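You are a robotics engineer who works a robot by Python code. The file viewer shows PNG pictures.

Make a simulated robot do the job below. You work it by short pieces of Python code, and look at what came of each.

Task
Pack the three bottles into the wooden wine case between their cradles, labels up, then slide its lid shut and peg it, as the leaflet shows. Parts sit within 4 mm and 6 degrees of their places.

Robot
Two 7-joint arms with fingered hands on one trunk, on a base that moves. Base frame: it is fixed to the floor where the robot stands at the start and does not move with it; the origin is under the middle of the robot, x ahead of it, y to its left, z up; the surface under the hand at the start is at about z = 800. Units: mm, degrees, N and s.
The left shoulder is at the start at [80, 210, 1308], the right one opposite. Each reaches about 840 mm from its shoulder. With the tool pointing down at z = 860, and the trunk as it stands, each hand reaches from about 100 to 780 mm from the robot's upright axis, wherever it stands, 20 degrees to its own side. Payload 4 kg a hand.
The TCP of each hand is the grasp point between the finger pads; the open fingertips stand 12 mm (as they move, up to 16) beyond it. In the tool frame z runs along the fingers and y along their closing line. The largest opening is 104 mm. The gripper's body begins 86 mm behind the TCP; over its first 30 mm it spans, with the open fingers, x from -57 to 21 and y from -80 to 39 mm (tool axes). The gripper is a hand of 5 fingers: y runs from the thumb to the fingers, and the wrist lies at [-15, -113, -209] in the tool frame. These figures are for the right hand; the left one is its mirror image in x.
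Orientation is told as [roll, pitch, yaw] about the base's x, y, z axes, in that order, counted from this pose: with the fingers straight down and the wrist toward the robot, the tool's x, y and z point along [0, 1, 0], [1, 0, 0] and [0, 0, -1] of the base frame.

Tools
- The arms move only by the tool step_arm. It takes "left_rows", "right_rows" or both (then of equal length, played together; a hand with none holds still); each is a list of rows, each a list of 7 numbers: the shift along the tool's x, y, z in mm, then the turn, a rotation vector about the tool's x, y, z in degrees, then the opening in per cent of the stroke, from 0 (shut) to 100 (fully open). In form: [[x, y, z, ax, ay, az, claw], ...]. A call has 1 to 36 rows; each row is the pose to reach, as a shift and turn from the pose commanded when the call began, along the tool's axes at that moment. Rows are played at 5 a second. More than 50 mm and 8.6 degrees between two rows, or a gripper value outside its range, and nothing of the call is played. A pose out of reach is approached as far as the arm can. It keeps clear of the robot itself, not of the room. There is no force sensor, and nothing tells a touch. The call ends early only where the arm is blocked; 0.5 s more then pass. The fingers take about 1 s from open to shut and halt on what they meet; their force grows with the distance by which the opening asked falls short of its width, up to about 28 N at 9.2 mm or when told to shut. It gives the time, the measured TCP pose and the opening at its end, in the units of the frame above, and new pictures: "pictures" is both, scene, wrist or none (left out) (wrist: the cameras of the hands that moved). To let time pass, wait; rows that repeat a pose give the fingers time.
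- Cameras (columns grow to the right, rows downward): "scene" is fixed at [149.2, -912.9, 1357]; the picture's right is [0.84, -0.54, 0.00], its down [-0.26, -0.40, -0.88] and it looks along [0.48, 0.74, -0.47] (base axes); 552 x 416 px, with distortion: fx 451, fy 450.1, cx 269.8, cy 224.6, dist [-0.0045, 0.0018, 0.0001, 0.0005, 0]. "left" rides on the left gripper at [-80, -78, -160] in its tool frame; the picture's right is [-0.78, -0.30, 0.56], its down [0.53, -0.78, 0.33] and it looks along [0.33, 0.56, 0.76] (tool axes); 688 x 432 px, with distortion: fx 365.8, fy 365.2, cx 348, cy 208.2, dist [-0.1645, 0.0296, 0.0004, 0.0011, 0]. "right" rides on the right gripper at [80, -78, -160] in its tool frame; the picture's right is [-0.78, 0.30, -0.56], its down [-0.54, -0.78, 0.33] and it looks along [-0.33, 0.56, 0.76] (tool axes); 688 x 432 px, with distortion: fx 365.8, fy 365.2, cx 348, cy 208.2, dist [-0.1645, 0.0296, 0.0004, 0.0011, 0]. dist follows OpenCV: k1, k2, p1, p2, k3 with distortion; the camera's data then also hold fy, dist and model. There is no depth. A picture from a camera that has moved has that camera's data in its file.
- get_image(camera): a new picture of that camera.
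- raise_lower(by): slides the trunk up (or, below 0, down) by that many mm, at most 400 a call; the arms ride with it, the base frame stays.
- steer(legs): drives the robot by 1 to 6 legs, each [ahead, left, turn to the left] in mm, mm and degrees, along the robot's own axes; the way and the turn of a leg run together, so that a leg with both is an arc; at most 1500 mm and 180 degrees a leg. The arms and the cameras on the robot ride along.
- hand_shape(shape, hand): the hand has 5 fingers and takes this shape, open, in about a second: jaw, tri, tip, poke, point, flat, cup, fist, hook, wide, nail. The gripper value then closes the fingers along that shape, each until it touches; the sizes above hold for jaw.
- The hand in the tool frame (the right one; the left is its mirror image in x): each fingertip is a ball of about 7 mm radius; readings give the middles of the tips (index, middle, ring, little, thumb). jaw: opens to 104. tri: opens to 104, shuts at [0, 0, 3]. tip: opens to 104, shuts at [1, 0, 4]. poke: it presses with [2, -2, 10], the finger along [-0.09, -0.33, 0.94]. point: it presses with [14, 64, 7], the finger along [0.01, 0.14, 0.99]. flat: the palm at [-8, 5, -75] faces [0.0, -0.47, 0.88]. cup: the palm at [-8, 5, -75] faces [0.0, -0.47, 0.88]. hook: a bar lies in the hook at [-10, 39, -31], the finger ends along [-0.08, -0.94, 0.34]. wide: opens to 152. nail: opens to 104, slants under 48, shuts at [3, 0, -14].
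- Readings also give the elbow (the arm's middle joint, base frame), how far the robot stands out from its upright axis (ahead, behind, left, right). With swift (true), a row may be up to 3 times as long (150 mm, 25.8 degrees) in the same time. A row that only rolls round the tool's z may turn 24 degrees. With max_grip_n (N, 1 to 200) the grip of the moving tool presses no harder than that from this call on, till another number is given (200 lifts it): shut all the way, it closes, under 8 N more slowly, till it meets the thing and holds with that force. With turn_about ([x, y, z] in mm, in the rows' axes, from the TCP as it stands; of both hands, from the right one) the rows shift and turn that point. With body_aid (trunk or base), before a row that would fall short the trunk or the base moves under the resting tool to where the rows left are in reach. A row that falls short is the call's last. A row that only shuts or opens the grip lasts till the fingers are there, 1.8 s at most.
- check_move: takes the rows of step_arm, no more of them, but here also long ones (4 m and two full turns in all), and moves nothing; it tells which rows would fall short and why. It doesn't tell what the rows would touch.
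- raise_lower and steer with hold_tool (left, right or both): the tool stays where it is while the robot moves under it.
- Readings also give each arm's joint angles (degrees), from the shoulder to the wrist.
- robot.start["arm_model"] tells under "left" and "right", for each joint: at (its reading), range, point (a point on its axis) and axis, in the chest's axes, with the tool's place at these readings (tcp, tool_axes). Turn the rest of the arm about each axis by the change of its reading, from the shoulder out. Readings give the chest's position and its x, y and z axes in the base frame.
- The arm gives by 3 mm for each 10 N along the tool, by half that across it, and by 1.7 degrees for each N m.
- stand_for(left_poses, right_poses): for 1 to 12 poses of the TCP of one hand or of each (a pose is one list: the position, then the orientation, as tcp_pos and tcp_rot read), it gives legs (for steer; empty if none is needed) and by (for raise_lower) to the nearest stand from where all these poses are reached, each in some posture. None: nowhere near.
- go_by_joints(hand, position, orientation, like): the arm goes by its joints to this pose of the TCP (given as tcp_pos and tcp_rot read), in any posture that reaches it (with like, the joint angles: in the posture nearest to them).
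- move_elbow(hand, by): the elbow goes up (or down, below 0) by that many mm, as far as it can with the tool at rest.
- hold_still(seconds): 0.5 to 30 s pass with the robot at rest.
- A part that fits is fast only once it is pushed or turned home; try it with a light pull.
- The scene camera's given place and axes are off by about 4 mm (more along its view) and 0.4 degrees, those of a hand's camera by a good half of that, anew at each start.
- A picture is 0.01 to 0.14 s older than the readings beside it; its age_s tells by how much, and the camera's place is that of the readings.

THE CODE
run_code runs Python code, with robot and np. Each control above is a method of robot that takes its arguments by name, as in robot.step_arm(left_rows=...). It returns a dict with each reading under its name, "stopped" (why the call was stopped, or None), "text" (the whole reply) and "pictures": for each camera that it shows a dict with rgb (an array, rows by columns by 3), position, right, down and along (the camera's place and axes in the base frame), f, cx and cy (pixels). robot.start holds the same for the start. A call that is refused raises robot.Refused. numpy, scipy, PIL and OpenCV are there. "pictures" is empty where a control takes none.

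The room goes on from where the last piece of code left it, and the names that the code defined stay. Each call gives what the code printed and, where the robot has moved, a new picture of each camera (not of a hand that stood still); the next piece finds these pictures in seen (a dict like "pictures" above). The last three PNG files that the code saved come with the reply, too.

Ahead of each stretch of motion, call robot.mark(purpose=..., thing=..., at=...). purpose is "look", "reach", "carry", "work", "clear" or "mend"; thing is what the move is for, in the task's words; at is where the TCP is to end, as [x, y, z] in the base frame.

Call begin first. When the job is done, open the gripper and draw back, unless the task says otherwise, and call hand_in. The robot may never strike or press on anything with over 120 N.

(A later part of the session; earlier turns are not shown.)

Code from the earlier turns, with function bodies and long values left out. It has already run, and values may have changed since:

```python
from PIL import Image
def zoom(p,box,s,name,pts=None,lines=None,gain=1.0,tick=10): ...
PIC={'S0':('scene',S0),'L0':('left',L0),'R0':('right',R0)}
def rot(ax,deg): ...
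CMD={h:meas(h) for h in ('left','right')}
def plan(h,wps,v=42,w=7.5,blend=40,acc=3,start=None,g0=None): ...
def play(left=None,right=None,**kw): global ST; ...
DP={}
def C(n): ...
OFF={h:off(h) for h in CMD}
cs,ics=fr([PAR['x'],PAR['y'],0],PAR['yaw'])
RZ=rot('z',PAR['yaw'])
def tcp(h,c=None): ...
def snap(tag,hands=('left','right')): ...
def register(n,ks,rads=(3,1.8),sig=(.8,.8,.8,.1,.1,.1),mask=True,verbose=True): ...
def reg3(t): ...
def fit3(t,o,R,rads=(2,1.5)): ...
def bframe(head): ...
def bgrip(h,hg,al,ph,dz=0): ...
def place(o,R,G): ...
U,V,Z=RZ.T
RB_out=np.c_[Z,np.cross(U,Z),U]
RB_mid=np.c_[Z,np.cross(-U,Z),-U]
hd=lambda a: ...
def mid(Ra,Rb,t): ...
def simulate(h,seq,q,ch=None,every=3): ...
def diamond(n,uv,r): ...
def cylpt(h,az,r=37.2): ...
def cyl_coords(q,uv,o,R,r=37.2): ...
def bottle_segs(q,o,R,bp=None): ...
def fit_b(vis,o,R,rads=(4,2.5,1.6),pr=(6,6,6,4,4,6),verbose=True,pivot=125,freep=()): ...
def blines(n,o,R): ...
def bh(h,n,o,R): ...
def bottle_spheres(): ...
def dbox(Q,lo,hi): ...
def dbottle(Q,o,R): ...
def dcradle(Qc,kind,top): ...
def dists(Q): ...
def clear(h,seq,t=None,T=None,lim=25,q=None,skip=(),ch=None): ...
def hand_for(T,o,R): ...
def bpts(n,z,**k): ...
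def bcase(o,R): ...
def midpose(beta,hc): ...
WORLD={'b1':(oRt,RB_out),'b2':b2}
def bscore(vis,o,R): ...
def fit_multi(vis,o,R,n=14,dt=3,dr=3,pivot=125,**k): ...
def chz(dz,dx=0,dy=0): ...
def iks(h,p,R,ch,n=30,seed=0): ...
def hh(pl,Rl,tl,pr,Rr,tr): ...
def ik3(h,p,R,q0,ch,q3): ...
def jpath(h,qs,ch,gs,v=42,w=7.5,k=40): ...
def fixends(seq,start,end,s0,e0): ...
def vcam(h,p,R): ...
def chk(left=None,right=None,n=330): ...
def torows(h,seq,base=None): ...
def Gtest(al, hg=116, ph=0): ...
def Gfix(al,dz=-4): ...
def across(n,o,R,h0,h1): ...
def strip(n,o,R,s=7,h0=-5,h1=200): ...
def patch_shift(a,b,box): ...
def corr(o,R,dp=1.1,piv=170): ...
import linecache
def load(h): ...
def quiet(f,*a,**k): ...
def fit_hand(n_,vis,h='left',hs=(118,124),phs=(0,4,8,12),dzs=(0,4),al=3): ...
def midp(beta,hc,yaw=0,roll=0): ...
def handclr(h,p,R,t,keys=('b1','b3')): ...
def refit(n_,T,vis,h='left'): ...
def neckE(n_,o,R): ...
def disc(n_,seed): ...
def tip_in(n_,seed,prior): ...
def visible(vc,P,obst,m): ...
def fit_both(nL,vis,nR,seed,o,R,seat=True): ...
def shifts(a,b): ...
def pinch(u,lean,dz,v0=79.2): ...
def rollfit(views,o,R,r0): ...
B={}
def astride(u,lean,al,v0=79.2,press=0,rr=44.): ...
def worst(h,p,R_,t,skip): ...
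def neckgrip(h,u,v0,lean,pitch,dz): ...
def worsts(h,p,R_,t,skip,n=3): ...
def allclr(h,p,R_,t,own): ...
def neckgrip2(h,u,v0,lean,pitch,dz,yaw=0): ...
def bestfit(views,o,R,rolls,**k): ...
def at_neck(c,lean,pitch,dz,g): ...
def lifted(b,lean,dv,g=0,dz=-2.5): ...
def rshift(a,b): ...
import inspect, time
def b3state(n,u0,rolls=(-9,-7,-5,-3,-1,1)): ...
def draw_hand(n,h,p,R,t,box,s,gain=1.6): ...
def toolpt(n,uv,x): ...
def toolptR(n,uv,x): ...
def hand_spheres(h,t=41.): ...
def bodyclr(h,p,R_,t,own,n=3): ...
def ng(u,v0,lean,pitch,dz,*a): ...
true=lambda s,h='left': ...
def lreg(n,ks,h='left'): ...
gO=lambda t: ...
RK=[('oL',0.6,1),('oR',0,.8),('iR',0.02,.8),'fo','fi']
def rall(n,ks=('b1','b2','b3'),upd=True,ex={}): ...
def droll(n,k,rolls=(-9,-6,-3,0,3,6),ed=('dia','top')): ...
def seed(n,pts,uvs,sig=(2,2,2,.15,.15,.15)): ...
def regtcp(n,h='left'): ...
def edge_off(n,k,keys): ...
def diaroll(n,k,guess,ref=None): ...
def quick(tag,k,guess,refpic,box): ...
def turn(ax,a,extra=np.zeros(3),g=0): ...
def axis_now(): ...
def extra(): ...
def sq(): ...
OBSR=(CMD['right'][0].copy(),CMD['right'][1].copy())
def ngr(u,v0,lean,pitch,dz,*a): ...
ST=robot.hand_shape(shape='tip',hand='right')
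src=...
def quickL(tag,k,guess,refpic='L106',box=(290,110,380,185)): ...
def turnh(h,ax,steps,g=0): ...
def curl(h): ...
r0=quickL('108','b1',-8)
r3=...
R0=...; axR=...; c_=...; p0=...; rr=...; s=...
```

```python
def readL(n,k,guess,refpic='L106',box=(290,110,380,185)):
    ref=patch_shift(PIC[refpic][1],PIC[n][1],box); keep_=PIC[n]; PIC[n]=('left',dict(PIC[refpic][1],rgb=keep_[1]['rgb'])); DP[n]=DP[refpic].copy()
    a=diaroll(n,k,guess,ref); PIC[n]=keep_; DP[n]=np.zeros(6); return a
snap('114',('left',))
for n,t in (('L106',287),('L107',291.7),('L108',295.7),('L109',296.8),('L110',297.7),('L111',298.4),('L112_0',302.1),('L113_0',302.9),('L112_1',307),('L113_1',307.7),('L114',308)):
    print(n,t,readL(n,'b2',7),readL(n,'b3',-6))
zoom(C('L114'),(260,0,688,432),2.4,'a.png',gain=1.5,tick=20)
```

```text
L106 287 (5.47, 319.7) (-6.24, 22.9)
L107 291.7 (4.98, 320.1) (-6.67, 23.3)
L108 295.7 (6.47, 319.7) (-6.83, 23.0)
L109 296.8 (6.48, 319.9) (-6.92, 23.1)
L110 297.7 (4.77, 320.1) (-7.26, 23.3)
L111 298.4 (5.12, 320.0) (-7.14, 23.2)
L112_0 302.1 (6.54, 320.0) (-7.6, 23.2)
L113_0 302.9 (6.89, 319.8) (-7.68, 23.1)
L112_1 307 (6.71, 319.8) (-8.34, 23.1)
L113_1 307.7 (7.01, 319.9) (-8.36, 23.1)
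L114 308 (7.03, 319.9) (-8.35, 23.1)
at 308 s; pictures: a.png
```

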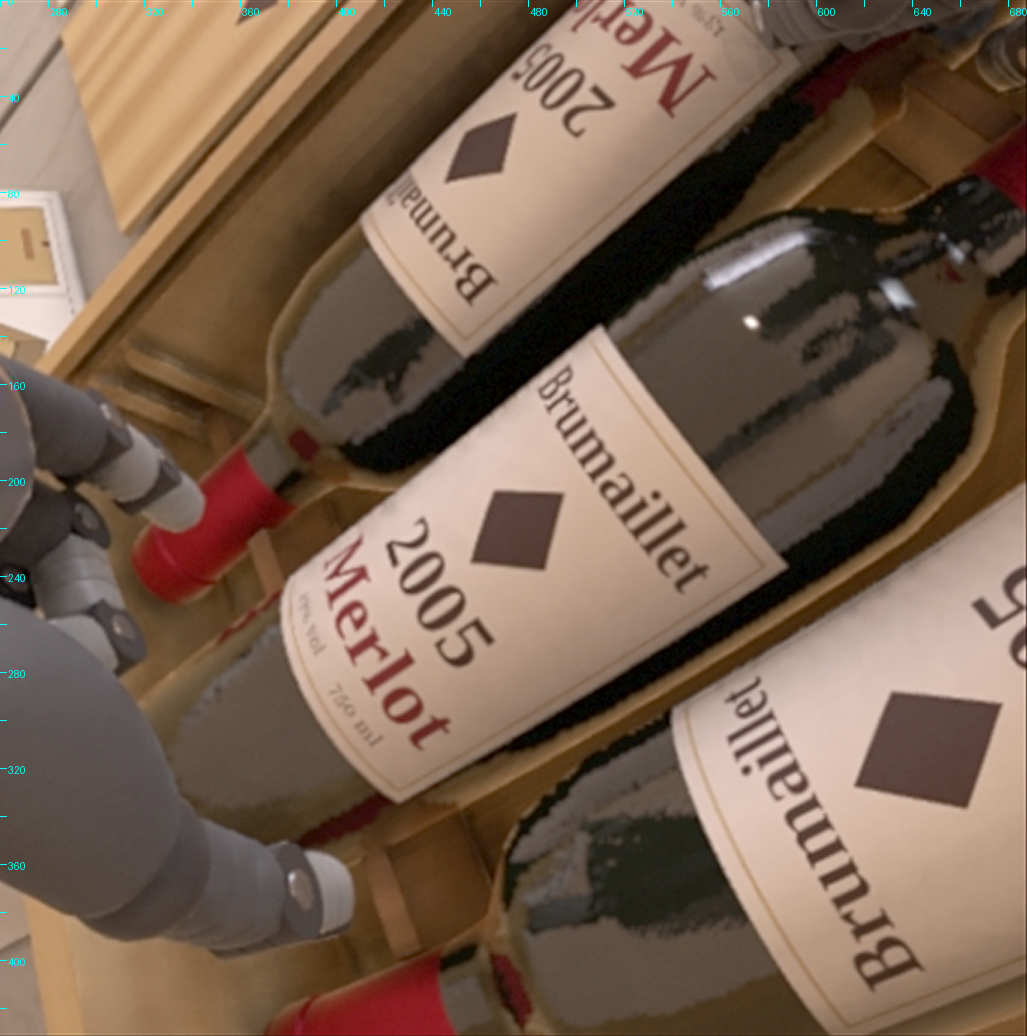

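```python
s=plan('right',[ngr(45.3,-80.3,-28.5,4,-14.2,67,8),ngr(45.3,-80.4,-25.8,4,-12.8,67,6)],v=10,blend=5)
play(right=s); p0,R0=CMD['right']; play(right=[(p0,R0,0)]*3); c_=curl('right')
if c_>-55: play(right=[(p0,R0,0)]*2); c_=curl('right')
axR=p0+R0@np.array([0,0,12.8]); a=7.2
play(right=turnh('right',axR,((a*.2,(0,.6,0)),(a*.55,(.6,.9,.3)),(a*.87,(1.2,.3,.3)),(a,(1.5,-.2,.3))))); curl('right'); r1=quickL('115','b1',2)
p0,R0=CMD['right']; s0=[(p0-R0[:,2]*1.5-R0[:,1]*.5,R0,67)]
s=s0+plan('right',[ngr(45,-84,-29,4,-46,67,16),ngr(56,-104,-22,3,-96,60,32),(OBSR[0],OBSR[1],45,38)],v=36,blend=18,start=s0[0][:2],g0=67)
robot.mark(purpose='clear',thing='right bottle',at=OBSR[0].round(0).tolist())
play(right=s); snap('116'); DP['R116']=DP['R105'].copy(); register('R116',RK,rads=(4,2.5,1.8),mask=False)
for k in B: B[k]=droll('R116',k,(-9,-5,-1,3,7))
print(readL('L116','b1',1))
```

```text
t 309.2 stopped None
right [ 579.7 -171.3  862.3] [-4.  25.8 97.5] w 71.9 err [-1.8  0.8  0.5] [-0.12, 0.07, -0.21] q [ 48.6  41.8 -90.6  91.2  49.1 -81.3 -57.7] elb [365.3, -392.6, 1083.5]
t 310.9 stopped None
right [ 580.2 -172.1  863.3] [-4.1 25.8 97.4] w 60.7 err [-1.3 -0.   1.5] [-0.11, -0.02, -0.26] q [ 48.5  41.9 -90.5  91.3  49.1 -81.4 -57.5] elb [365.3, -392.6, 1083.5]
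tips [1.1, 38.6, 3.8] [-0.1, -40.0, 2.8] curl -55.1
t 312.1 stopped None
right [ 580.5 -167.6  862. ] [-4.3 32.5 97.3] w 60.7 err [-2.4  3.1  0.7] [0.41, -0.15, -0.25] q [ 42.8  43.  -91.2  90.5  44.1 -83.9 -51.6] elb [385.4, -385.0, 1089.1]
tips [1.1, 38.6, 3.8] [0.8, -38.9, 2.4] curl -57.6
L115 b1 (5.14, 25.4) ref [0.3 0.3]
t 315.0 stopped None
right [ 677.1 -254.7 1031.7] [  0.1 -10.4  61.8] w 47.3 err [-2.  -0.2  1.7] [0.4, -0.1, -0.18] q [ 58.9  47.1 -55.8  86.2  79.6 -83.7 -53. ] elb [346.0, -420.4, 1097.1]
R116 [0.04, 0.03, -0.1, 0.04, -0.06, -0.08] [('oL', 15, -0.0), ('oR', 60, 0.0), ('iR', 60, 0.0), ('fo', 59, -0.2), ('fi', 57, 0.2)]
R116 b1 score 34 base [ 22.7 -80.7 851.3] top [317.7 -80.7 851.3] label roll 6.3
R116 b2 score 27 base [317.   -0.9 851.3] top [ 22.   -0.9 851.3] label roll 9.1
R116 b3 score 30 base [ 24.8  78.9 851.3] top [319.8  78.9 851.3] label roll -8.7
(5.37, 25.2)
at 315 s; pictures: scene, right
```

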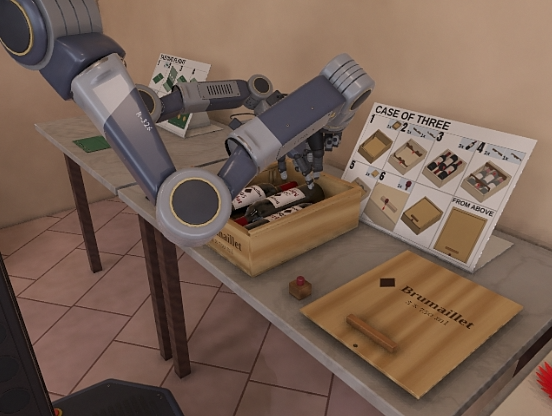

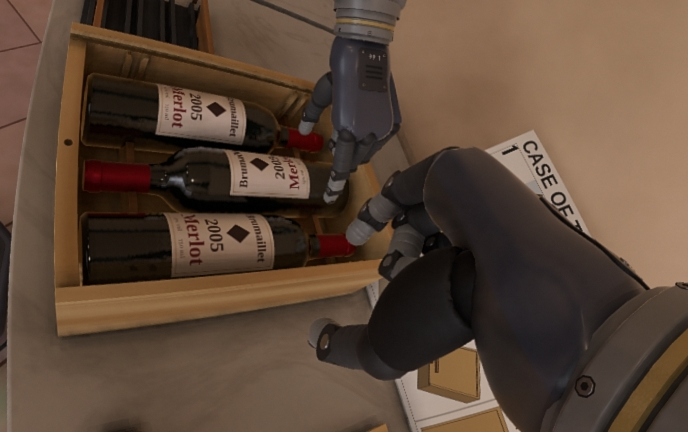

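```python
for n in ('R88','R105','R116'): edge_off(n,'b1',[('bodyLo+1',0,1),('bodyLo-1',0,1),('bodyMid+1',0,1),('bodyMid-1',0,1),('neck+1',0,.6),('neck-1',0,.6)])
for n in ('R88','R105','R116'): edge_off(n,'b2',[('neck+1',0,1),('neck-1',0,1),('bodyLo+1',0,1),('bodyLo-1',0,1)])
I=Image.new('RGB',(1500,1200))
for i,n in enumerate(('R105','R116')): I.paste(zoom(C(n),(70,180,320,280),6,None,gain=1.7,tick=10,lines=blines(n,*B['b1'])),(0,600*i))
I.save('a.png')
I=Image.new('RGB',(1500,700))
for i,n in enumerate(('L106','L116')): I.paste(zoom(C(n),(540,0,688,140),5,None,gain=1.9,tick=10),(750*i,0))
I.save('b.png')
```

```text
R88 b1 [('bodyLo+1', 14, -2.55), ('bodyLo-1', 14, 2.14), ('bodyMid+1', 23, -2.31), ('bodyMid-1', 20, 0.62), ('neck+1', 3, 0.23), ('neck-1', 3, -0.62)]
R105 b1 [('bodyLo+1', 14, -2.59), ('bodyLo-1', 14, 1.73), ('bodyMid+1', 23, -2.3), ('bodyMid-1', 19, 1.04), ('neck+1', 3, -0.01), ('neck-1', 3, 1.03)]
R116 b1 [('bodyLo+1', 6, -2.76), ('bodyLo-1', 11, 0.3), ('bodyMid+1', 19, -2.63), ('bodyMid-1', 22, -1.54), ('neck+1', 3, -0.62), ('neck-1', 3, 0.4)]
R88 b2 [('neck+1', 9, 0.89), ('neck-1', 10, -1.6), ('bodyLo+1', 2, 0.81), ('bodyLo-1', 4, -1.98)]
R105 b2 [('neck+1', 9, 0.86), ('neck-1', 10, -1.85), ('bodyLo+1', 5, -0.63), ('bodyLo-1', 5, 0.26)]
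R116 b2 [('neck+1', 10, 1.02), ('neck-1', 9, -1.64), ('bodyLo+1', 4, -0.42), ('bodyLo-1', 4, 0.01)]
at 315 s; pictures: a.png, b.png
```

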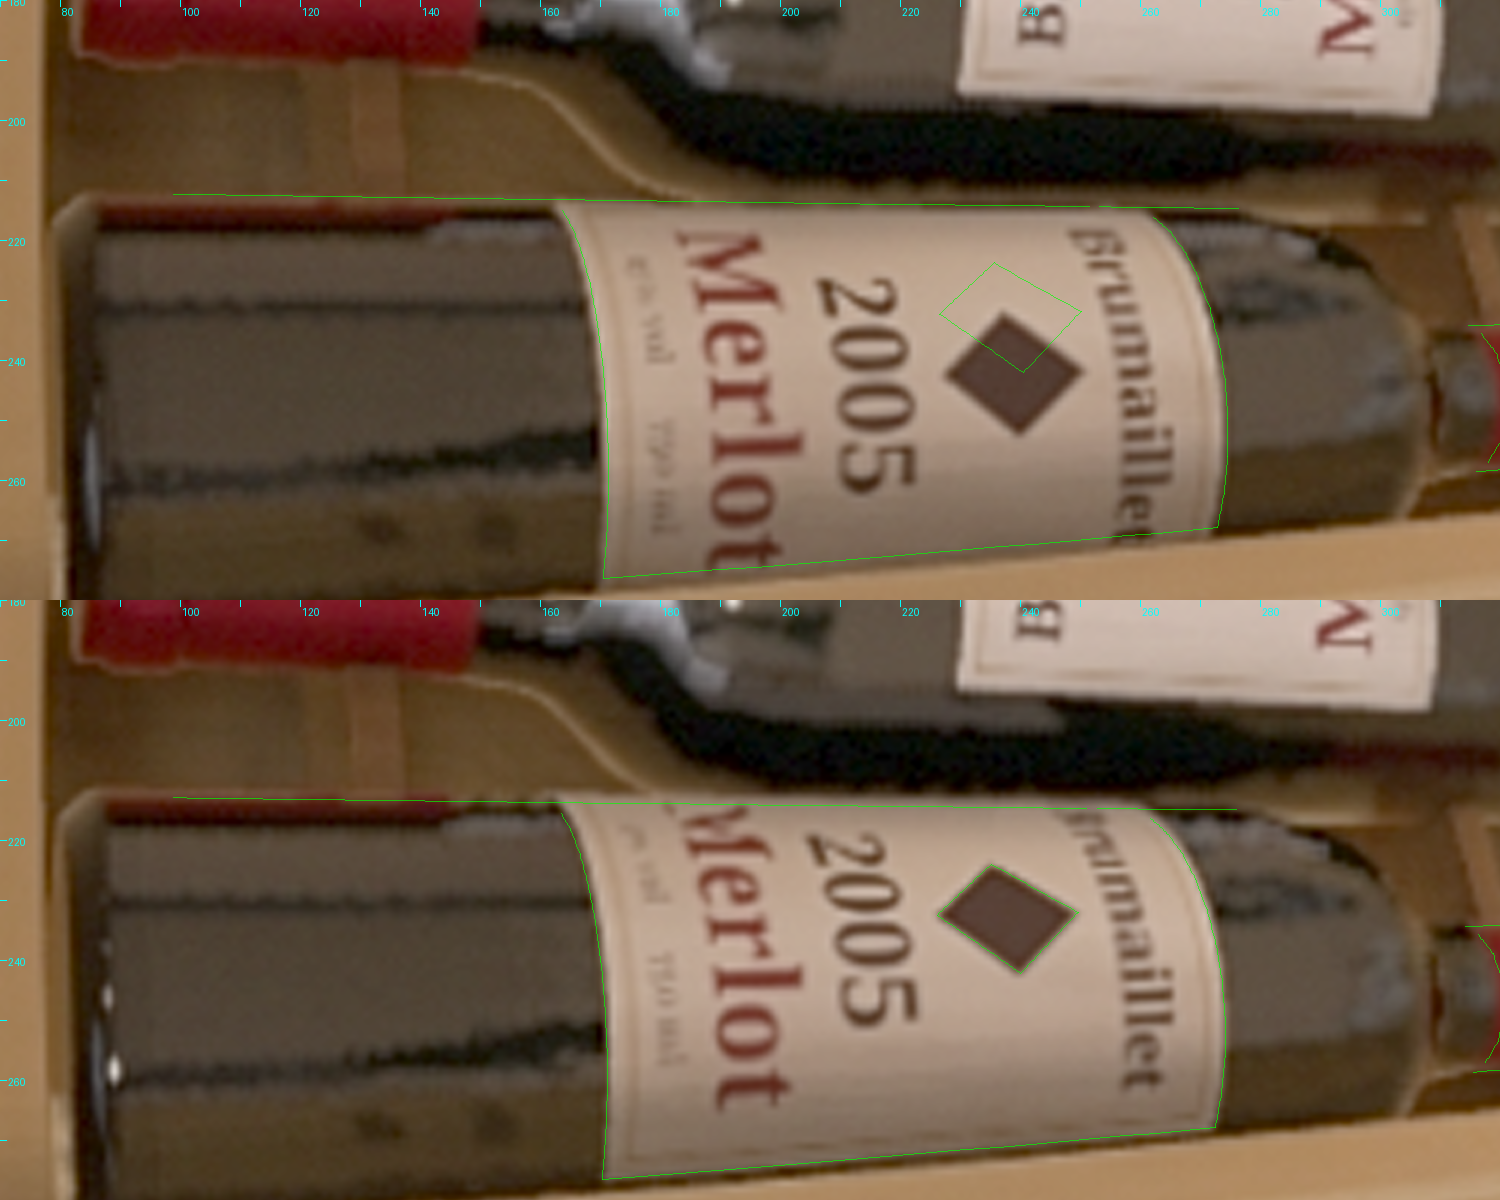

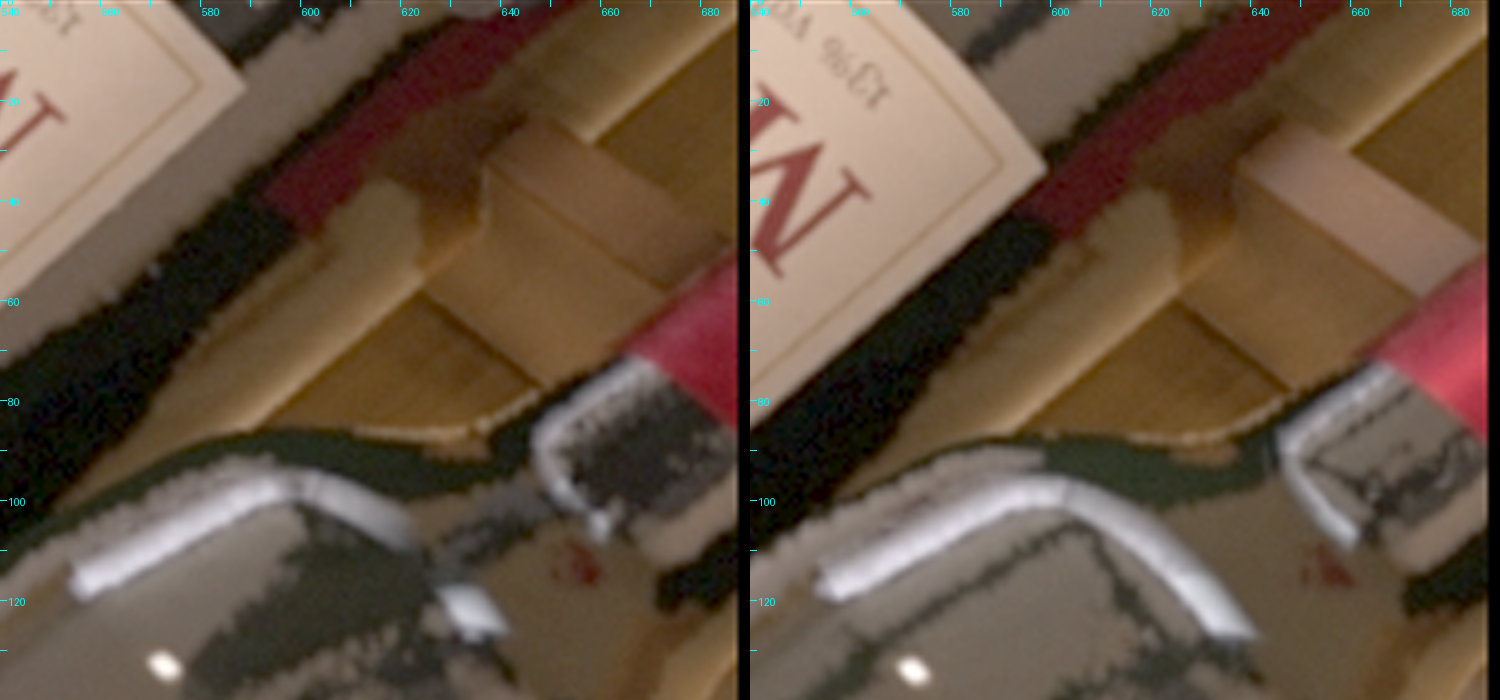

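```python
def quickR(tag,ks,refpic='R116',box=(170,268,290,300)):
    snap(tag,('right',)); n='R'+tag; ref=patch_shift(PIC[refpic][1],PIC[n][1],box)[1]; keep_=PIC[n]; PIC[n]=('right',dict(PIC[refpic][1],rgb=keep_[1]['rgb'])); DP[n]=DP[refpic].copy(); out=[]
    for k,g in ks: out.append(diaroll(n,k,g,ref))
    PIC[n]=keep_; print(n,[(k[0],o) for k,o in zip(ks,out)],'ref',round(ref,2)); return out[0][0]
print([diaroll('R116',k,g) for k,g in zip(('b1','b2','b3'),(6,9,-8))])
OFF['left']=(np.array([-2.2,-.5,1.2]),OFF['left'][1])
s=plan('left',[ng(255.5,0,-3.5,12,-26,78,18),ng(255.5,0,-3.5,12,-11,76,10)],v=18,blend=10)
robot.mark(purpose='mend',thing='middle bottle (turn its label upright)',at=true(s)[-1][0].round(0).tolist())
play(left=s); p0,R0=CMD['left']; play(left=[(p0,R0,0)]*2); c_=curl('left'); axB=p0+R0[:,2]*11
play(left=turnh('left',axB,((-.3,(0,0,2.4)),(-2,(0,0,5.2)),(-4.8,(0,-.2,6)),(-7,(0,-.4,5)),(-7.6,(0,-.5,2.2)),(-7.6,(0,-.5,.2))))); curl('left')
r1=quickR('117',(('b2',1),('b1',6)))
p0,R0=CMD['left']; s0=[(p0,R0,78)]
s=s0+plan('left',[ng(255,-1,4,12,-56,78,20),ng(160,62,16,8,-86,74,40),ng(44,86,29,3,-68,69,40),ng(44,81,31,4,-40,68,18)],v=36,blend=20,start=s0[0][:2],g0=78)
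if abs(r1-.7)<2:
    robot.mark(purpose='mend',thing='left bottle (turn its label upright)',at=neckgrip('left',44.5,78.9,32,4,-13)[0].round(0).tolist())
    play(left=s); quickR('118',(('b2',1),('b1',6))); snap('118',('left',)); print(ics(tcp('left')[0]).round(1),ics(true(s)[-1][0]).round(1))
```

```text
[(5.88, 22.5), (8.96, 317.5), (-8.97, 24.4)]
t 316.3 stopped None
left [777.3 -69.5 861.3] [ 12.   -3.3 -82.5] w 80.3 err [-1.4 -0.4  0.2] [0.28, 0.18, -0.23] q [-32.   50.2  49.1  38.4   5.5 -64.8 -96.3] elb [432.6, 58.8, 1104.4]
t 318.0 stopped None
left [777.7 -69.1 861.8] [ 12.1  -3.4 -82.3] w 60.2 err [-1.   0.   0.7] [0.19, 0.07, -0.02] q [-32.   50.1  49.1  38.6   5.6 -64.8 -96.2] elb [432.6, 58.8, 1104.4]
tips [-0.5, 41.2, 4.5] [-1.6, -37.3, 2.5] curl -53.9
t 319.6 stopped None
left [777.3 -71.3 863.3] [ 12.1   3.7 -82.1] w 59.9 err [-1.6 -0.3  2. ] [-0.31, 0.03, 0.18] q [-32.6  52.1  45.   36.3  -1.7 -63.8 -89.2] elb [433.8, 54.1, 1113.1]
tips [-2.1, 40.9, 4.3] [-1.6, -37.3, 2.5] curl -59.0
R117 [('b2', (0.56, 317.4)), ('b1', (5.92, 22.7))] ref -0.67
t 323.0 stopped None
left [558.3 -36.7 886.3] [  3.9  31.1 -82.4] w 72.9 err [-2.9  0.6  1.9] [0.17, 0.25, -0.08] q [-65.1  28.7  40.2  81.3 -15.1 -97.3 -59.7] elb [295.2, 67.1, 1035.0]
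R118 [('b2', (3.54, 317.1)), ('b1', (6.15, 22.2))] ref -0.64
[ 43.7  60.9 885. ] [ 44.   60.4 885.6]
at 323 s; pictures: scene, left
```

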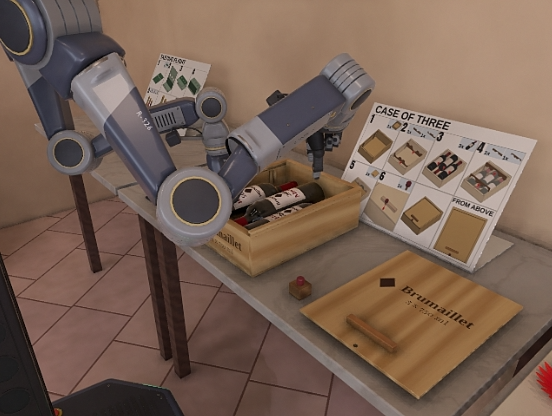

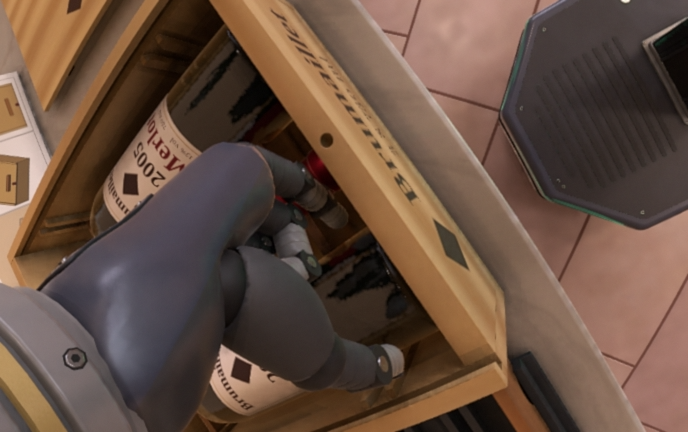

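```python
WORLD['b2']=(cs(317,.4,851.3),RB_mid); WORLD['b3']=(cs(24.6,78.9,851.3),RB_out); WORLD['b1']=(cs(22.5,-79.4,851.3),RB_out)
for l_,v0,dz,t in ((32.5,79.3,-16.3,46.3),(32,79.2,-12.5,42.5),(31,79.2,-12.5,42.5),(31,79.8,-24,43),(19,80.2,-12.5,39),(19,80,-14,42.3),(21,80,-14,42.3)):
    p,R_=neckgrip('left',44,v0,l_,4,dz); print(l_,dz,t,bodyclr('left',p,R_,t,'b3',5))
```

```text
32.5 -16.3 46.3 b2 0.8@42,-21 wallL 4.7@-46,2 b3 5.6@43,-10 rib 5.9@-46,2 wallF 6.2@33,-62
32 -12.5 42.5 b3 1.3@41,-10 b2 2.9@39,-27 wallL 5.7@-42,2 wallF 6.2@32,-62 rib 6.4@-42,2
31 -12.5 42.5 b3 1.3@41,-10 b2 3.6@39,-27 wallL 5.1@-42,2 rib 6.1@-42,2 wallF 6.2@32,-62
31 -24 43 b2 3.7@41,-15 b3 7.5@41,-10 wallF 8.6@36,-51 rib 9.2@-43,2 wallL 10.0@-43,2
19 -12.5 39 b3 -2.1@38,-10 wallL 1.8@-39,2 rib 4.3@-43,-19 wallF 8.7@35,-51 crF 11.3@39,3
19 -14 42.3 wallL -0.6@-42,2 b3 1.1@40,-10 rib 3.7@-44,-14 wallF 8.8@35,-51 crF 11.3@42,3
21 -14 42.3 wallL 0.2@-42,2 b3 1.1@40,-10 rib 4.2@-43,-3 wallF 8.6@35,-51 b2 10.4@40,-15
at 323 s; pictures: none, as the robot has not moved
```

```python
OFF['left']=(RZ@np.array([-3.4,.4,.6]),OFF['left'][1])
s=plan('left',[ng(44,79.8,31.3,4,-24,68,11),ng(44,79.2,31.5,4,-12.3,67,7)],v=11,blend=6)
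play(left=s); p0,R0=CMD['left']; play(left=[(p0,R0,0)]*3); c_=curl('left')
if c_>-55: play(left=[(p0,R0,0)]*2); c_=curl('left')
ax3=p0+R0[:,2]*12.3; done=False
if c_<-52:
    play(left=turnh('left',ax3,((1.3,(0,.6,.4)),(3.6,(-.3,1.1,.9)),(6,(-.6,1.1,1)),(8.3,(-.8,1,1)),(9.3,(-.9,1,1))))); curl('left'); r1=quickR('119',(('b3',1),))
    if r1>-4:
        a2=float(np.clip((3.4-r1)*1.15,-6,3.2))
        if abs(a2)>.6: play(left=turnh('left',ax3+V+Z,((a2*.5,(-.2,0,-.3)),(a2,(-.4,0,-.6))))); r1=quickR('120',(('b3',2),))
        p0,R0=CMD['left']; play(left=[(p0-R0[:,2]*1.5+R0[:,1]*1,R0,66)]); r2=quickR('121',(('b3',2),('b2',3),('b1',6)))
```

```text
t 324.5 stopped None
left [559.6 -24.7 863.1] [  3.9  31.4 -82.3] w 72.1 err [-1.2  0.8  1.9] [-0.03, 0.22, 0.02] q [-64.5  25.9  40.7  80.2 -13.6 -94.  -60.2] elb [290.7, 76.4, 1032.1]
t 326.4 stopped None
left [560.7 -25.2 864.1] [  4.2  31.5 -82.1] w 59.3 err [-0.1  0.3  2.9] [0.1, -0.02, 0.07] q [-64.5  26.   40.6  80.2 -13.9 -94.1 -60.1] elb [289.7, 76.2, 1028.9]
tips [-0.9, 40.6, 4.1] [0.5, -37.3, 3.3] curl -56.0
t 327.7 stopped None
left [557.5 -23.  864.7] [  4.1  22.7 -82.1] w 59.2 err [-2.1 -0.1  1.6] [0.59, 0.08, 0.11] q [-66.1  21.7  45.8  86.5  -4.4 -91.7 -63.4] elb [275.9, 93.3, 1025.4]
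tips [-0.9, 40.6, 4.1] [0.5, -37.3, 3.3] curl -58.4
R119 [('b3', (2.3, 23.9))] ref -0.66
t 328.8 stopped None
left [557.3 -23.  864.5] [  3.9  21.4 -82.1] w 58.9 err [-1.9 -0.3  1.9] [0.53, 0.26, 0.19] q [-66.1  21.1  46.3  87.1  -2.9 -91.3 -63.8] elb [276.4, 96.6, 1022.9]
R120 [('b3', (3.9, 23.4))] ref -0.61
t 329.9 stopped None
left [558.2 -22.3 864.1] [  4.   21.3 -82.2] w 70.3 err [-1.   1.8  0.5] [0.45, 0.15, 0.05] q [-66.2  21.   46.3  87.1  -2.6 -91.2 -63.7] elb [276.4, 96.6, 1022.9]
R121 [('b3', (3.56, 23.2)), ('b2', (4.04, 317.2)), ('b1', (7.79, 22.3))] ref -0.7
at 330 s; pictures: scene, left
```

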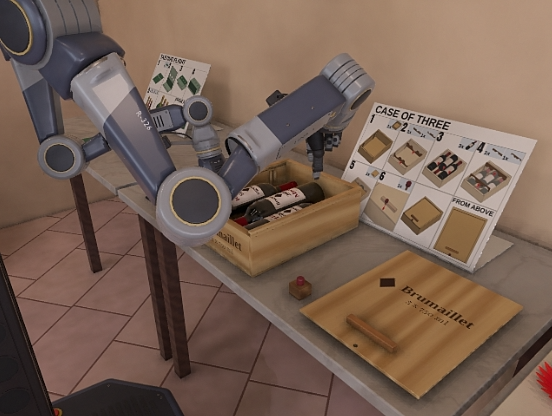

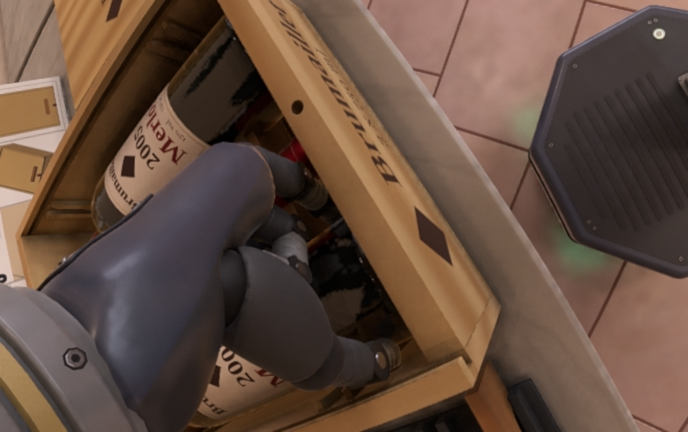

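```python
WORLD['b3']=(cs(23.4,80.2,851.3),RB_out)
for l_,v0,dz,t in ((-28.5,-79.4,-13,42.2),(-28.5,-80.2,-13,42.5),(-28,-80.2,-12.5,42.5),(-27,-81,-24,42.5),(-26,-82,-34,42.5),(-21,-80.7,-13,39),(-21,-80,-14.5,42)):
    p,R_=neckgrip('left',44,v0,l_,4,dz); print(l_,dz,t,bodyclr('left',p,R_,t,'b1',5))
s=plan('left',[ng(44,80.5,23,4,-42,66,16),ng(44,66,14,2,-74,66,28),ng(44,-62,-14,3,-74,66,36),ng(44,-83,-25,4,-44,67,22)],v=30,blend=16)
for p,R_,g in true(s): print(ics(p).round(0),round(g),bodyclr('left',p,R_,7.5+g*.52,'b3' if ics(p)[1]>55 else 'b1'))
```

```text
-28.5 -13 42.2 b2 0.2@-44,-26 b1 1.6@40,-10 wallR 4.0@42,3 wallF 4.1@-32,-68 rib 5.6@42,3
-28.5 -13 42.5 b2 0.8@-44,-26 b1 2.2@41,-10 wallR 2.9@42,3 wallF 4.0@-32,-68 rib 5.2@42,3
-28 -12.5 42.5 b2 1.1@-44,-26 b1 2.0@41,-10 wallR 2.4@42,3 wallF 4.1@-32,-68 rib 5.0@42,3
-27 -24 42.5 b2 2.8@-45,-19 wallR 6.3@42,3 rib 6.9@42,3 wallF 8.0@-36,-58 b1 8.8@41,-10
-26 -34 42.5 b2 7.3@-44,-8 rib 8.6@42,3 wallR 9.1@42,3 wallF 11.5@-40,-48 crF 12.6@-42,2
-21 -13 39 b1 0.3@38,-10 wallR 2.2@39,3 rib 4.9@39,3 wallF 7.1@-35,-58 b2 7.6@-43,-19
-21 -14.5 42 wallR 0.6@42,3 b1 2.6@40,-10 rib 4.5@42,3 b2 5.3@-45,-19 wallF 7.4@-36,-58
[ 43.  72. 871.] 66 wallL 3.9@-41,2 b3 6.4@40,-10 rib 6.5@-41,2
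[ 44.  66. 885.] 66 rib 9.4@-41,2 wallL 9.9@-41,2 b2 10.2@41,3
[ 44.  57. 905.] 66 wallF 18.6@40,-10 wallL 18.8@-41,2 b2 19.4@41,3
[ 44.  42. 922.] 66 wallF 23.5@41,3 b3 32.7@-41,2 wallL 35.9@-41,2
[ 44.  19. 923.] 66 wallF 26.3@41,3 b3 31.1@-41,2 b2 47.1@41,3
[ 44.  -5. 923.] 66 wallF 27.6@-41,2 b3 36.1@-41,2 b1 45.0@40,-10
[ 44. -29. 923.] 66 wallF 24.8@-41,2 b2 41.7@-41,2 b1 44.1@40,-10
[ 44. -48. 916.] 66 wallF 21.2@-41,2 wallR 29.2@41,3 b2 29.9@-41,2
[ 44. -59. 899.] 67 b2 14.7@-42,2 wallR 16.1@42,3 wallF 16.3@-44,-26
[ 44. -64. 891.] 67 wallR 11.6@42,3 b2 11.9@-43,-3 rib 12.6@42,3
at 330 s; pictures: none, as the robot has not moved
```

```python
robot.mark(purpose='mend',thing='right bottle (turn its label upright)',at=neckgrip('left',44,-80,-28,4,-12.5)[0].round(0).tolist())
play(left=s); snap('122'); DP['R122']=DP['R116'].copy(); register('R122',[('oR',0,.8),('iR',0.3,.8),'fo',('oL',.3,1)],rads=(3,1.8),mask=False)
for k in B: B[k]=droll('R122',k,(-3,1,4,7))
p_,R_=tcp('left'); print('tcp',ics(p_).round(1),'wanted',ics(true(s)[-1][0]).round(1)); F=np.array(ST['left_fingertips'],float); print(F[0],F[4])
print(quickR('122b',(('b1',7),('b2',4))))
zoom(C('R122'),(80,200,160,300),9,'b.png',gain=1.6,pts=np.array([p_+F[0]@R_.T]))
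```

```text
t 332.3 stopped None
left [ 577.4 -161.5  891.6] [  4.1 -24.6 -82.4] w 71.1 err [-1.2  0.   1. ] [0.49, 0.12, -0.09] q [-73.6  18.5  60.   79.9  43.4 -66.4 -81.6] elb [256.5, 102.4, 1022.5]
R122 [0.04, -0.04, 0.23, 0.06, -0.06, -0.06] [('oR', 57, -0.0), ('iR', 39, 0.1), ('fo', 59, -0.0), ('oL', 43, -0.0)]
R122 b1 score 34 base [ 22.8 -80.7 851.3] top [317.8 -80.7 851.3] label roll 8.0
R122 b2 score 28 base [316.8  -0.9 851.3] top [ 21.8  -0.9 851.3] label roll 3.9
R122 b3 score 26 base [ 23.3  78.9 851.3] top [318.3  78.9 851.3] label roll 3.6
tcp [ 46.1 -63.6 892.7] wanted [ 44.  -64.4 891.2]
[ 0.2 42.   3.6] [ -0.1 -42.3   3.3]
R122b [('b1', (7.93, 22.2)), ('b2', (3.73, 317.1))] ref -0.71
7.93
at 332 s; pictures: scene, left, b.png
```

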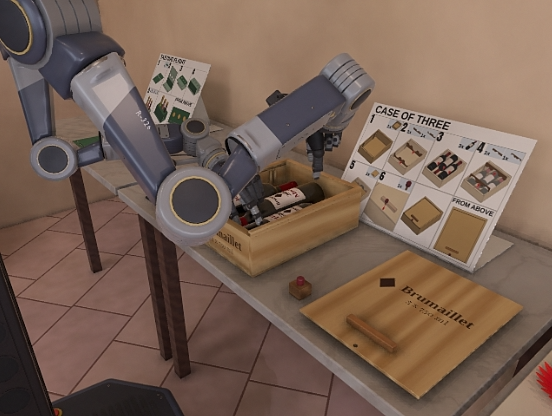

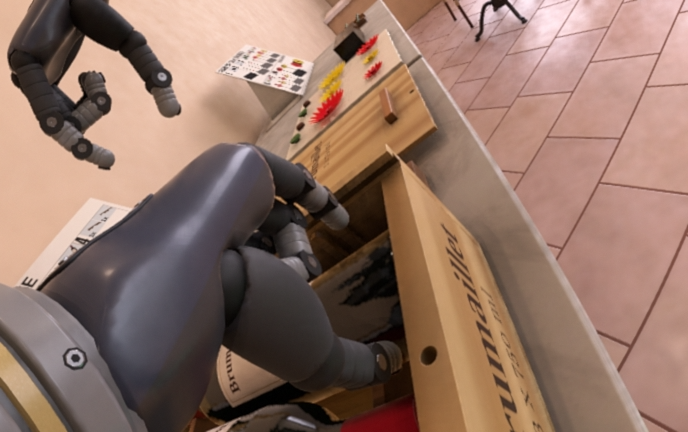

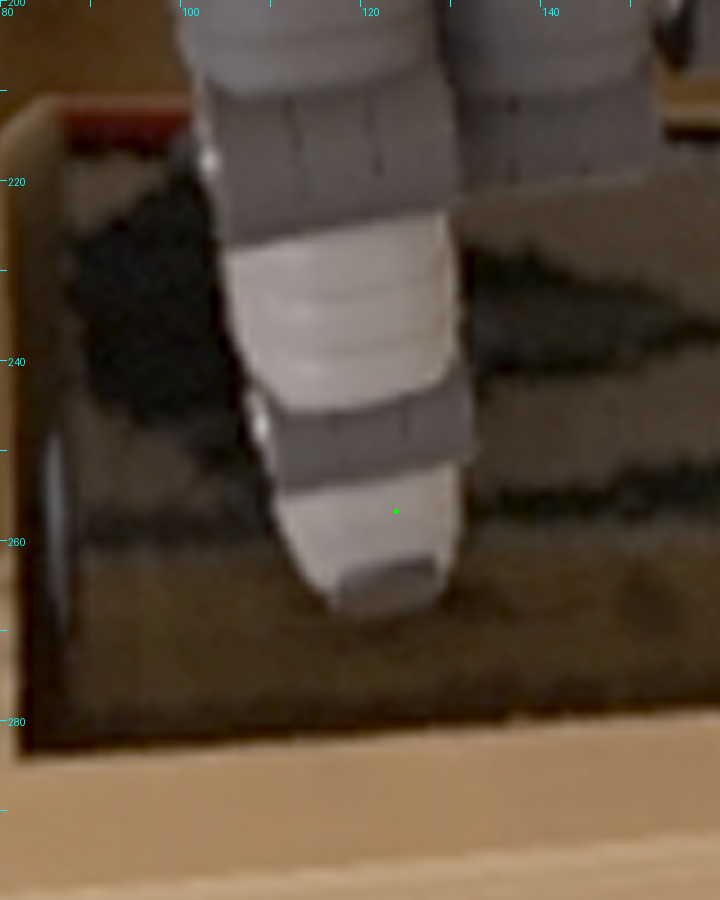

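```python
s=plan('left',[ng(44.5,-80.6,-26.8,4,-23,67,11),ng(44.5,-79.5,-28,4,-12,66,7)],v=11,blend=6)
play(left=s); p0,R0=CMD['left']; play(left=[(p0,R0,0)]*3); c_=curl('left')
if c_>-54: play(left=[(p0,R0,0)]*2); c_=curl('left')
ax1=p0+R0[:,2]*12
play(left=turnh('left',ax1,((-1.2,(0,-.4,.4)),(-3.4,(.1,-.8,.9)),(-5.4,(.2,-.8,1)),(-6.3,(.3,-.8,1))))); curl('left'); r1=quickR('123',(('b1',1),))
if r1<5.5:
    a2=float(np.clip((-.8-r1)*1.1,-3,3))
    if abs(a2)>.6: play(left=turnh('left',ax1-V*.8+Z,((a2*.5,(0,0,-.2)),(a2,(0,0,-.4))))); r1=quickR('124',(('b1',0),))
p0,R0=CMD['left']; play(left=[(p0-R0[:,2]*1.5-R0[:,1]*.8,R0,66)]); r2=quickR('125',(('b1',0),('b2',4)))
```

```text
t 333.9 stopped None
left [ 579.2 -170.8  861.4] [  3.7 -27.8 -82.4] w 69.8 err [-1.2  0.   0.1] [0.24, 0.44, -0.27] q [-71.9  18.8  60.5  71.6  49.8 -62.4 -90.4] elb [261.8, 101.3, 1022.2]
t 335.2 stopped None
left [ 579.8 -170.8  861.7] [  3.7 -27.7 -82.1] w 58.7 err [-0.6  0.   0.4] [0.34, 0.46, 0.03] q [-72.   18.7  60.6  71.6  49.8 -62.3 -90.3] elb [261.9, 100.8, 1021.4]
tips [0.3, 39.6, 4.7] [-0.1, -39.5, 3.1] curl -58.8
t 336.4 stopped None
left [ 579.4 -173.6  862.6] [  4.1 -22.  -82. ] w 58.7 err [-1.5 -0.8 -0.2] [-0.21, 0.05, 0.33] q [-72.2  20.2  58.1  73.8  40.6 -62.3 -83.1] elb [263.3, 96.7, 1023.2]
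tips [-0.6, 39.8, 3.6] [-0.4, -38.6, 2.7] curl -59.4
R123 [('b1', (1.58, 22.0))] ref -0.61
t 337.6 stopped None
left [ 579.1 -174.6  863.5] [  3.9 -19.4 -82.1] w 58.4 err [-1.9 -1.3  0.9] [-0.25, 0.24, 0.16] q [-71.6  21.4  56.9  74.   36.4 -63.4 -80.4] elb [265.4, 91.9, 1024.0]
R124 [('b1', (-0.72, 22.1))] ref -0.66
t 338.2 stopped None
left [ 579.2 -172.   864.4] [  4.  -19.2 -82.3] w 69.3 err [-1.5  0.1  0.6] [-0.04, 0.18, -0.0] q [-71.8  21.   56.9  74.7  36.4 -63.7 -80.1] elb [264.5, 92.0, 1025.5]
R125 [('b1', (2.31, 22.1)), ('b2', (3.87, 317.2))] ref -0.51
at 338 s; pictures: scene, left
```

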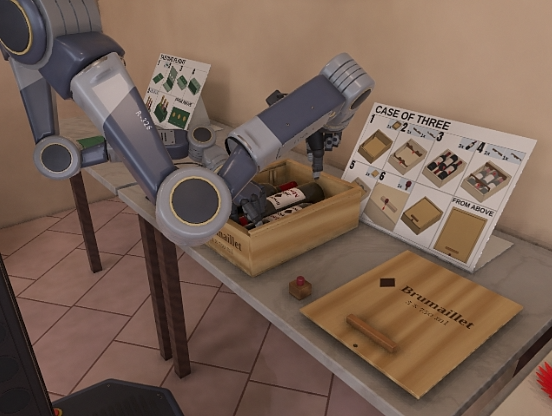

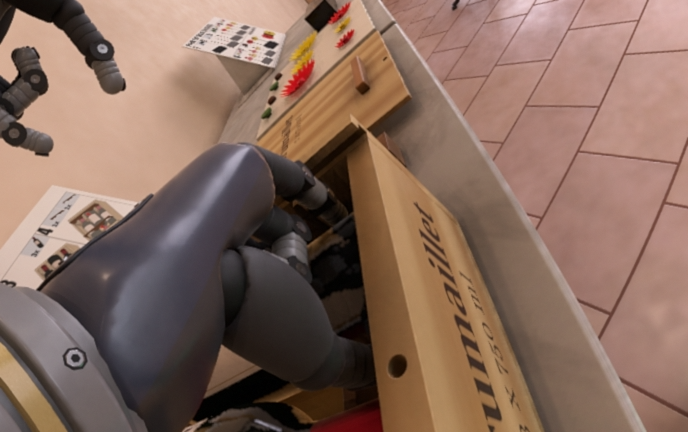

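```python
cnt=0
for i in range(10,80):
    k='code%d'%i
    if k not in linecache.cache: continue
    s_=''.join(linecache.cache[k][2])
    if 'play(' in s_ and 'cradle' in s_: print('-----',k); print(s_[:1250]); cnt+=1
    if cnt>=11: break
```

```text
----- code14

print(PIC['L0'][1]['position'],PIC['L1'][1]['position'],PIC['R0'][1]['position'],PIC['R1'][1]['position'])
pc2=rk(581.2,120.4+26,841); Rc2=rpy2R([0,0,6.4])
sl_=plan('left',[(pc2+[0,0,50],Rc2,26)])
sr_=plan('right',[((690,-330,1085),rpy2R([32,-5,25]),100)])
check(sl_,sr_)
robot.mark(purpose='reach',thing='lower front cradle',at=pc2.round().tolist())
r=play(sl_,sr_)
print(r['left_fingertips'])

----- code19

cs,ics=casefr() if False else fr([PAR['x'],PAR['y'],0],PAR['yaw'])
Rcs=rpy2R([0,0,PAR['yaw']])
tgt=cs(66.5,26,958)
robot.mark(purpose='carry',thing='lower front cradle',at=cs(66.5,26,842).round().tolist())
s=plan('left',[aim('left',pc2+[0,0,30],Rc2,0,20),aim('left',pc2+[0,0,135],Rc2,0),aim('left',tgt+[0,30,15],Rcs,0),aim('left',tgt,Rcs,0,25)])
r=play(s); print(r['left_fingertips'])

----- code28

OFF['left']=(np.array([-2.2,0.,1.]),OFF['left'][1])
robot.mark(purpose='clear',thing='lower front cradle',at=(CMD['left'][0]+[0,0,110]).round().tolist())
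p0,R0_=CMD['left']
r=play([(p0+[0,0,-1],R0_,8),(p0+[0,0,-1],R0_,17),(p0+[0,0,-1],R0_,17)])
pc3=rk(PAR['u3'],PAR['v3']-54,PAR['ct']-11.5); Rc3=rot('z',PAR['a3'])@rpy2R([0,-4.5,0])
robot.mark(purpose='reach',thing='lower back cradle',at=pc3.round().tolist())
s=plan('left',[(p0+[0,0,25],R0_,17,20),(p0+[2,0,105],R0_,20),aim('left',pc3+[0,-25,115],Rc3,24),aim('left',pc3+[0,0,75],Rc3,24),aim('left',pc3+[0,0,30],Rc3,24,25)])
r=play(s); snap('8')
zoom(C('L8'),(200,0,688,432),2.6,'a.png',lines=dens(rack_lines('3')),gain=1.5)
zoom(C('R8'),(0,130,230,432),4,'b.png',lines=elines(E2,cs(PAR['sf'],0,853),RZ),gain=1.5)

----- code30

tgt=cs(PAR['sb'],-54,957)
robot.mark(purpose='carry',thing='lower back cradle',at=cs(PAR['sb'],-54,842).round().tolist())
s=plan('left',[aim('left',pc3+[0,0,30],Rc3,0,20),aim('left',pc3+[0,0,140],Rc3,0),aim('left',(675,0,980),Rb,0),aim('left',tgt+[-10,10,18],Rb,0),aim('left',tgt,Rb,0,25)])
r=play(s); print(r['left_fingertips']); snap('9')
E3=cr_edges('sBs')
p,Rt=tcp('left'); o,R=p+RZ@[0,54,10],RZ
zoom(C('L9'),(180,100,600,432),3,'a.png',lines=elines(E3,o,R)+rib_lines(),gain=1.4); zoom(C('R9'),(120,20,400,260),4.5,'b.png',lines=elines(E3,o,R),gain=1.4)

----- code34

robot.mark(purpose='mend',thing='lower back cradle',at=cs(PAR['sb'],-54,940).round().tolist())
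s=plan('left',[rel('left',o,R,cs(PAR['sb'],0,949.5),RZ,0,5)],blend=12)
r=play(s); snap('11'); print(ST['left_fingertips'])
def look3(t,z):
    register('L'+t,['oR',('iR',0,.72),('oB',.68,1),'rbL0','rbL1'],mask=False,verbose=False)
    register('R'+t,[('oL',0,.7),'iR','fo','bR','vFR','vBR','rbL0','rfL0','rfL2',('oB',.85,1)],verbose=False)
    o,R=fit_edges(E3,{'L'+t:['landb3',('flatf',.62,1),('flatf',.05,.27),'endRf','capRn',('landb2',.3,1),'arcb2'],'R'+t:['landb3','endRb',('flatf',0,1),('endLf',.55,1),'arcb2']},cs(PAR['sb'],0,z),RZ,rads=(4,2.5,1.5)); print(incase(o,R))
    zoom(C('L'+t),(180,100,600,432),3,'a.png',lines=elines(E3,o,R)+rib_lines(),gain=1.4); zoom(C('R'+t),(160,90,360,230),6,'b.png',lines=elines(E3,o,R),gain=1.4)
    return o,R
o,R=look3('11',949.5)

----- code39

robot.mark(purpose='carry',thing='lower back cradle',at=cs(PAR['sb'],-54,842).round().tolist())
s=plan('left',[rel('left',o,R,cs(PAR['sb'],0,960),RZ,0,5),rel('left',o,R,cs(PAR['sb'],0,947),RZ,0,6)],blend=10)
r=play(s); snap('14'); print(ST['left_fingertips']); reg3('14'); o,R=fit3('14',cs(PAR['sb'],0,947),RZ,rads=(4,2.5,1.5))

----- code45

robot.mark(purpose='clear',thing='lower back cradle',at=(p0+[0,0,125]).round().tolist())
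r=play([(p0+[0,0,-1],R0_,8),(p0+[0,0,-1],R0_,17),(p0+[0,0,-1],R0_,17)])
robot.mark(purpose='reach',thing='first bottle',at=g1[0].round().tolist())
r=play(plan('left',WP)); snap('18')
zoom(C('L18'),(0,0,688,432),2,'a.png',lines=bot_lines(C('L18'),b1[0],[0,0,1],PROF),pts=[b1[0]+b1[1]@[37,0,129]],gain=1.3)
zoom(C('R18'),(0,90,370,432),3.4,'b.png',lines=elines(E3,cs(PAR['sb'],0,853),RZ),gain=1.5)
at 338 s; pictures: none, as the robot has not moved
```

```python
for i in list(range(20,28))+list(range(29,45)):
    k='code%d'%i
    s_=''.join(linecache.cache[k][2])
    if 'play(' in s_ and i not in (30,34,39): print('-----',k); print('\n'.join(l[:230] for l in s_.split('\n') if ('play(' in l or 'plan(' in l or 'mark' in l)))
I=Image.new('RGB',(1376,864))
for i,n in enumerate(('L9','L11','L14','R14')): I.paste(Image.fromarray(PIC[n][1]['rgb']),(688*(i%2),432*(i//2)))
I.save('a.png')
```

```text
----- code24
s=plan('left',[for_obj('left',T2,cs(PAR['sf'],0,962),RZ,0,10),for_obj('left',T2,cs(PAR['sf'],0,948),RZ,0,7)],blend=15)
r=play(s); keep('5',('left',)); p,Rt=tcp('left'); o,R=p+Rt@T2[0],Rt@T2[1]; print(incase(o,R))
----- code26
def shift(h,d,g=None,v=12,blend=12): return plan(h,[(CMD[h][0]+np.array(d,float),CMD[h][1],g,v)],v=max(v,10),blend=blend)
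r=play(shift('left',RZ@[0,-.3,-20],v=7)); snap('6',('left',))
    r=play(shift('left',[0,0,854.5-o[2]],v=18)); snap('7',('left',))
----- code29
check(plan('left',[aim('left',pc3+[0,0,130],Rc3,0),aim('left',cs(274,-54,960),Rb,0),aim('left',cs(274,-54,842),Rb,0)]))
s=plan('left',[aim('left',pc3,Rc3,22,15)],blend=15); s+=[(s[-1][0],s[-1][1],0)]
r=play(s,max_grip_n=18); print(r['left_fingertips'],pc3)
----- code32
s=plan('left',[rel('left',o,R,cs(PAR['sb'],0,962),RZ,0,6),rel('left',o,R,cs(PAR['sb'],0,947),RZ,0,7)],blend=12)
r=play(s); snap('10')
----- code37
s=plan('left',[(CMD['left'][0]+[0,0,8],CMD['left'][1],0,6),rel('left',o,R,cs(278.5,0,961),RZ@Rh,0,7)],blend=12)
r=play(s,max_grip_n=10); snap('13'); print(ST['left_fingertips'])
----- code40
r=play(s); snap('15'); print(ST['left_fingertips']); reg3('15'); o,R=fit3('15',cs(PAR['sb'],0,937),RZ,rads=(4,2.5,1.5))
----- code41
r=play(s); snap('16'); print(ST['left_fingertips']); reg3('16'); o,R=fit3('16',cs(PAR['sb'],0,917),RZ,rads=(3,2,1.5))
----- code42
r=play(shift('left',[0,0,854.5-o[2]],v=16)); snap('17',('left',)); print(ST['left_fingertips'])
at 338 s; pictures: a.png
```

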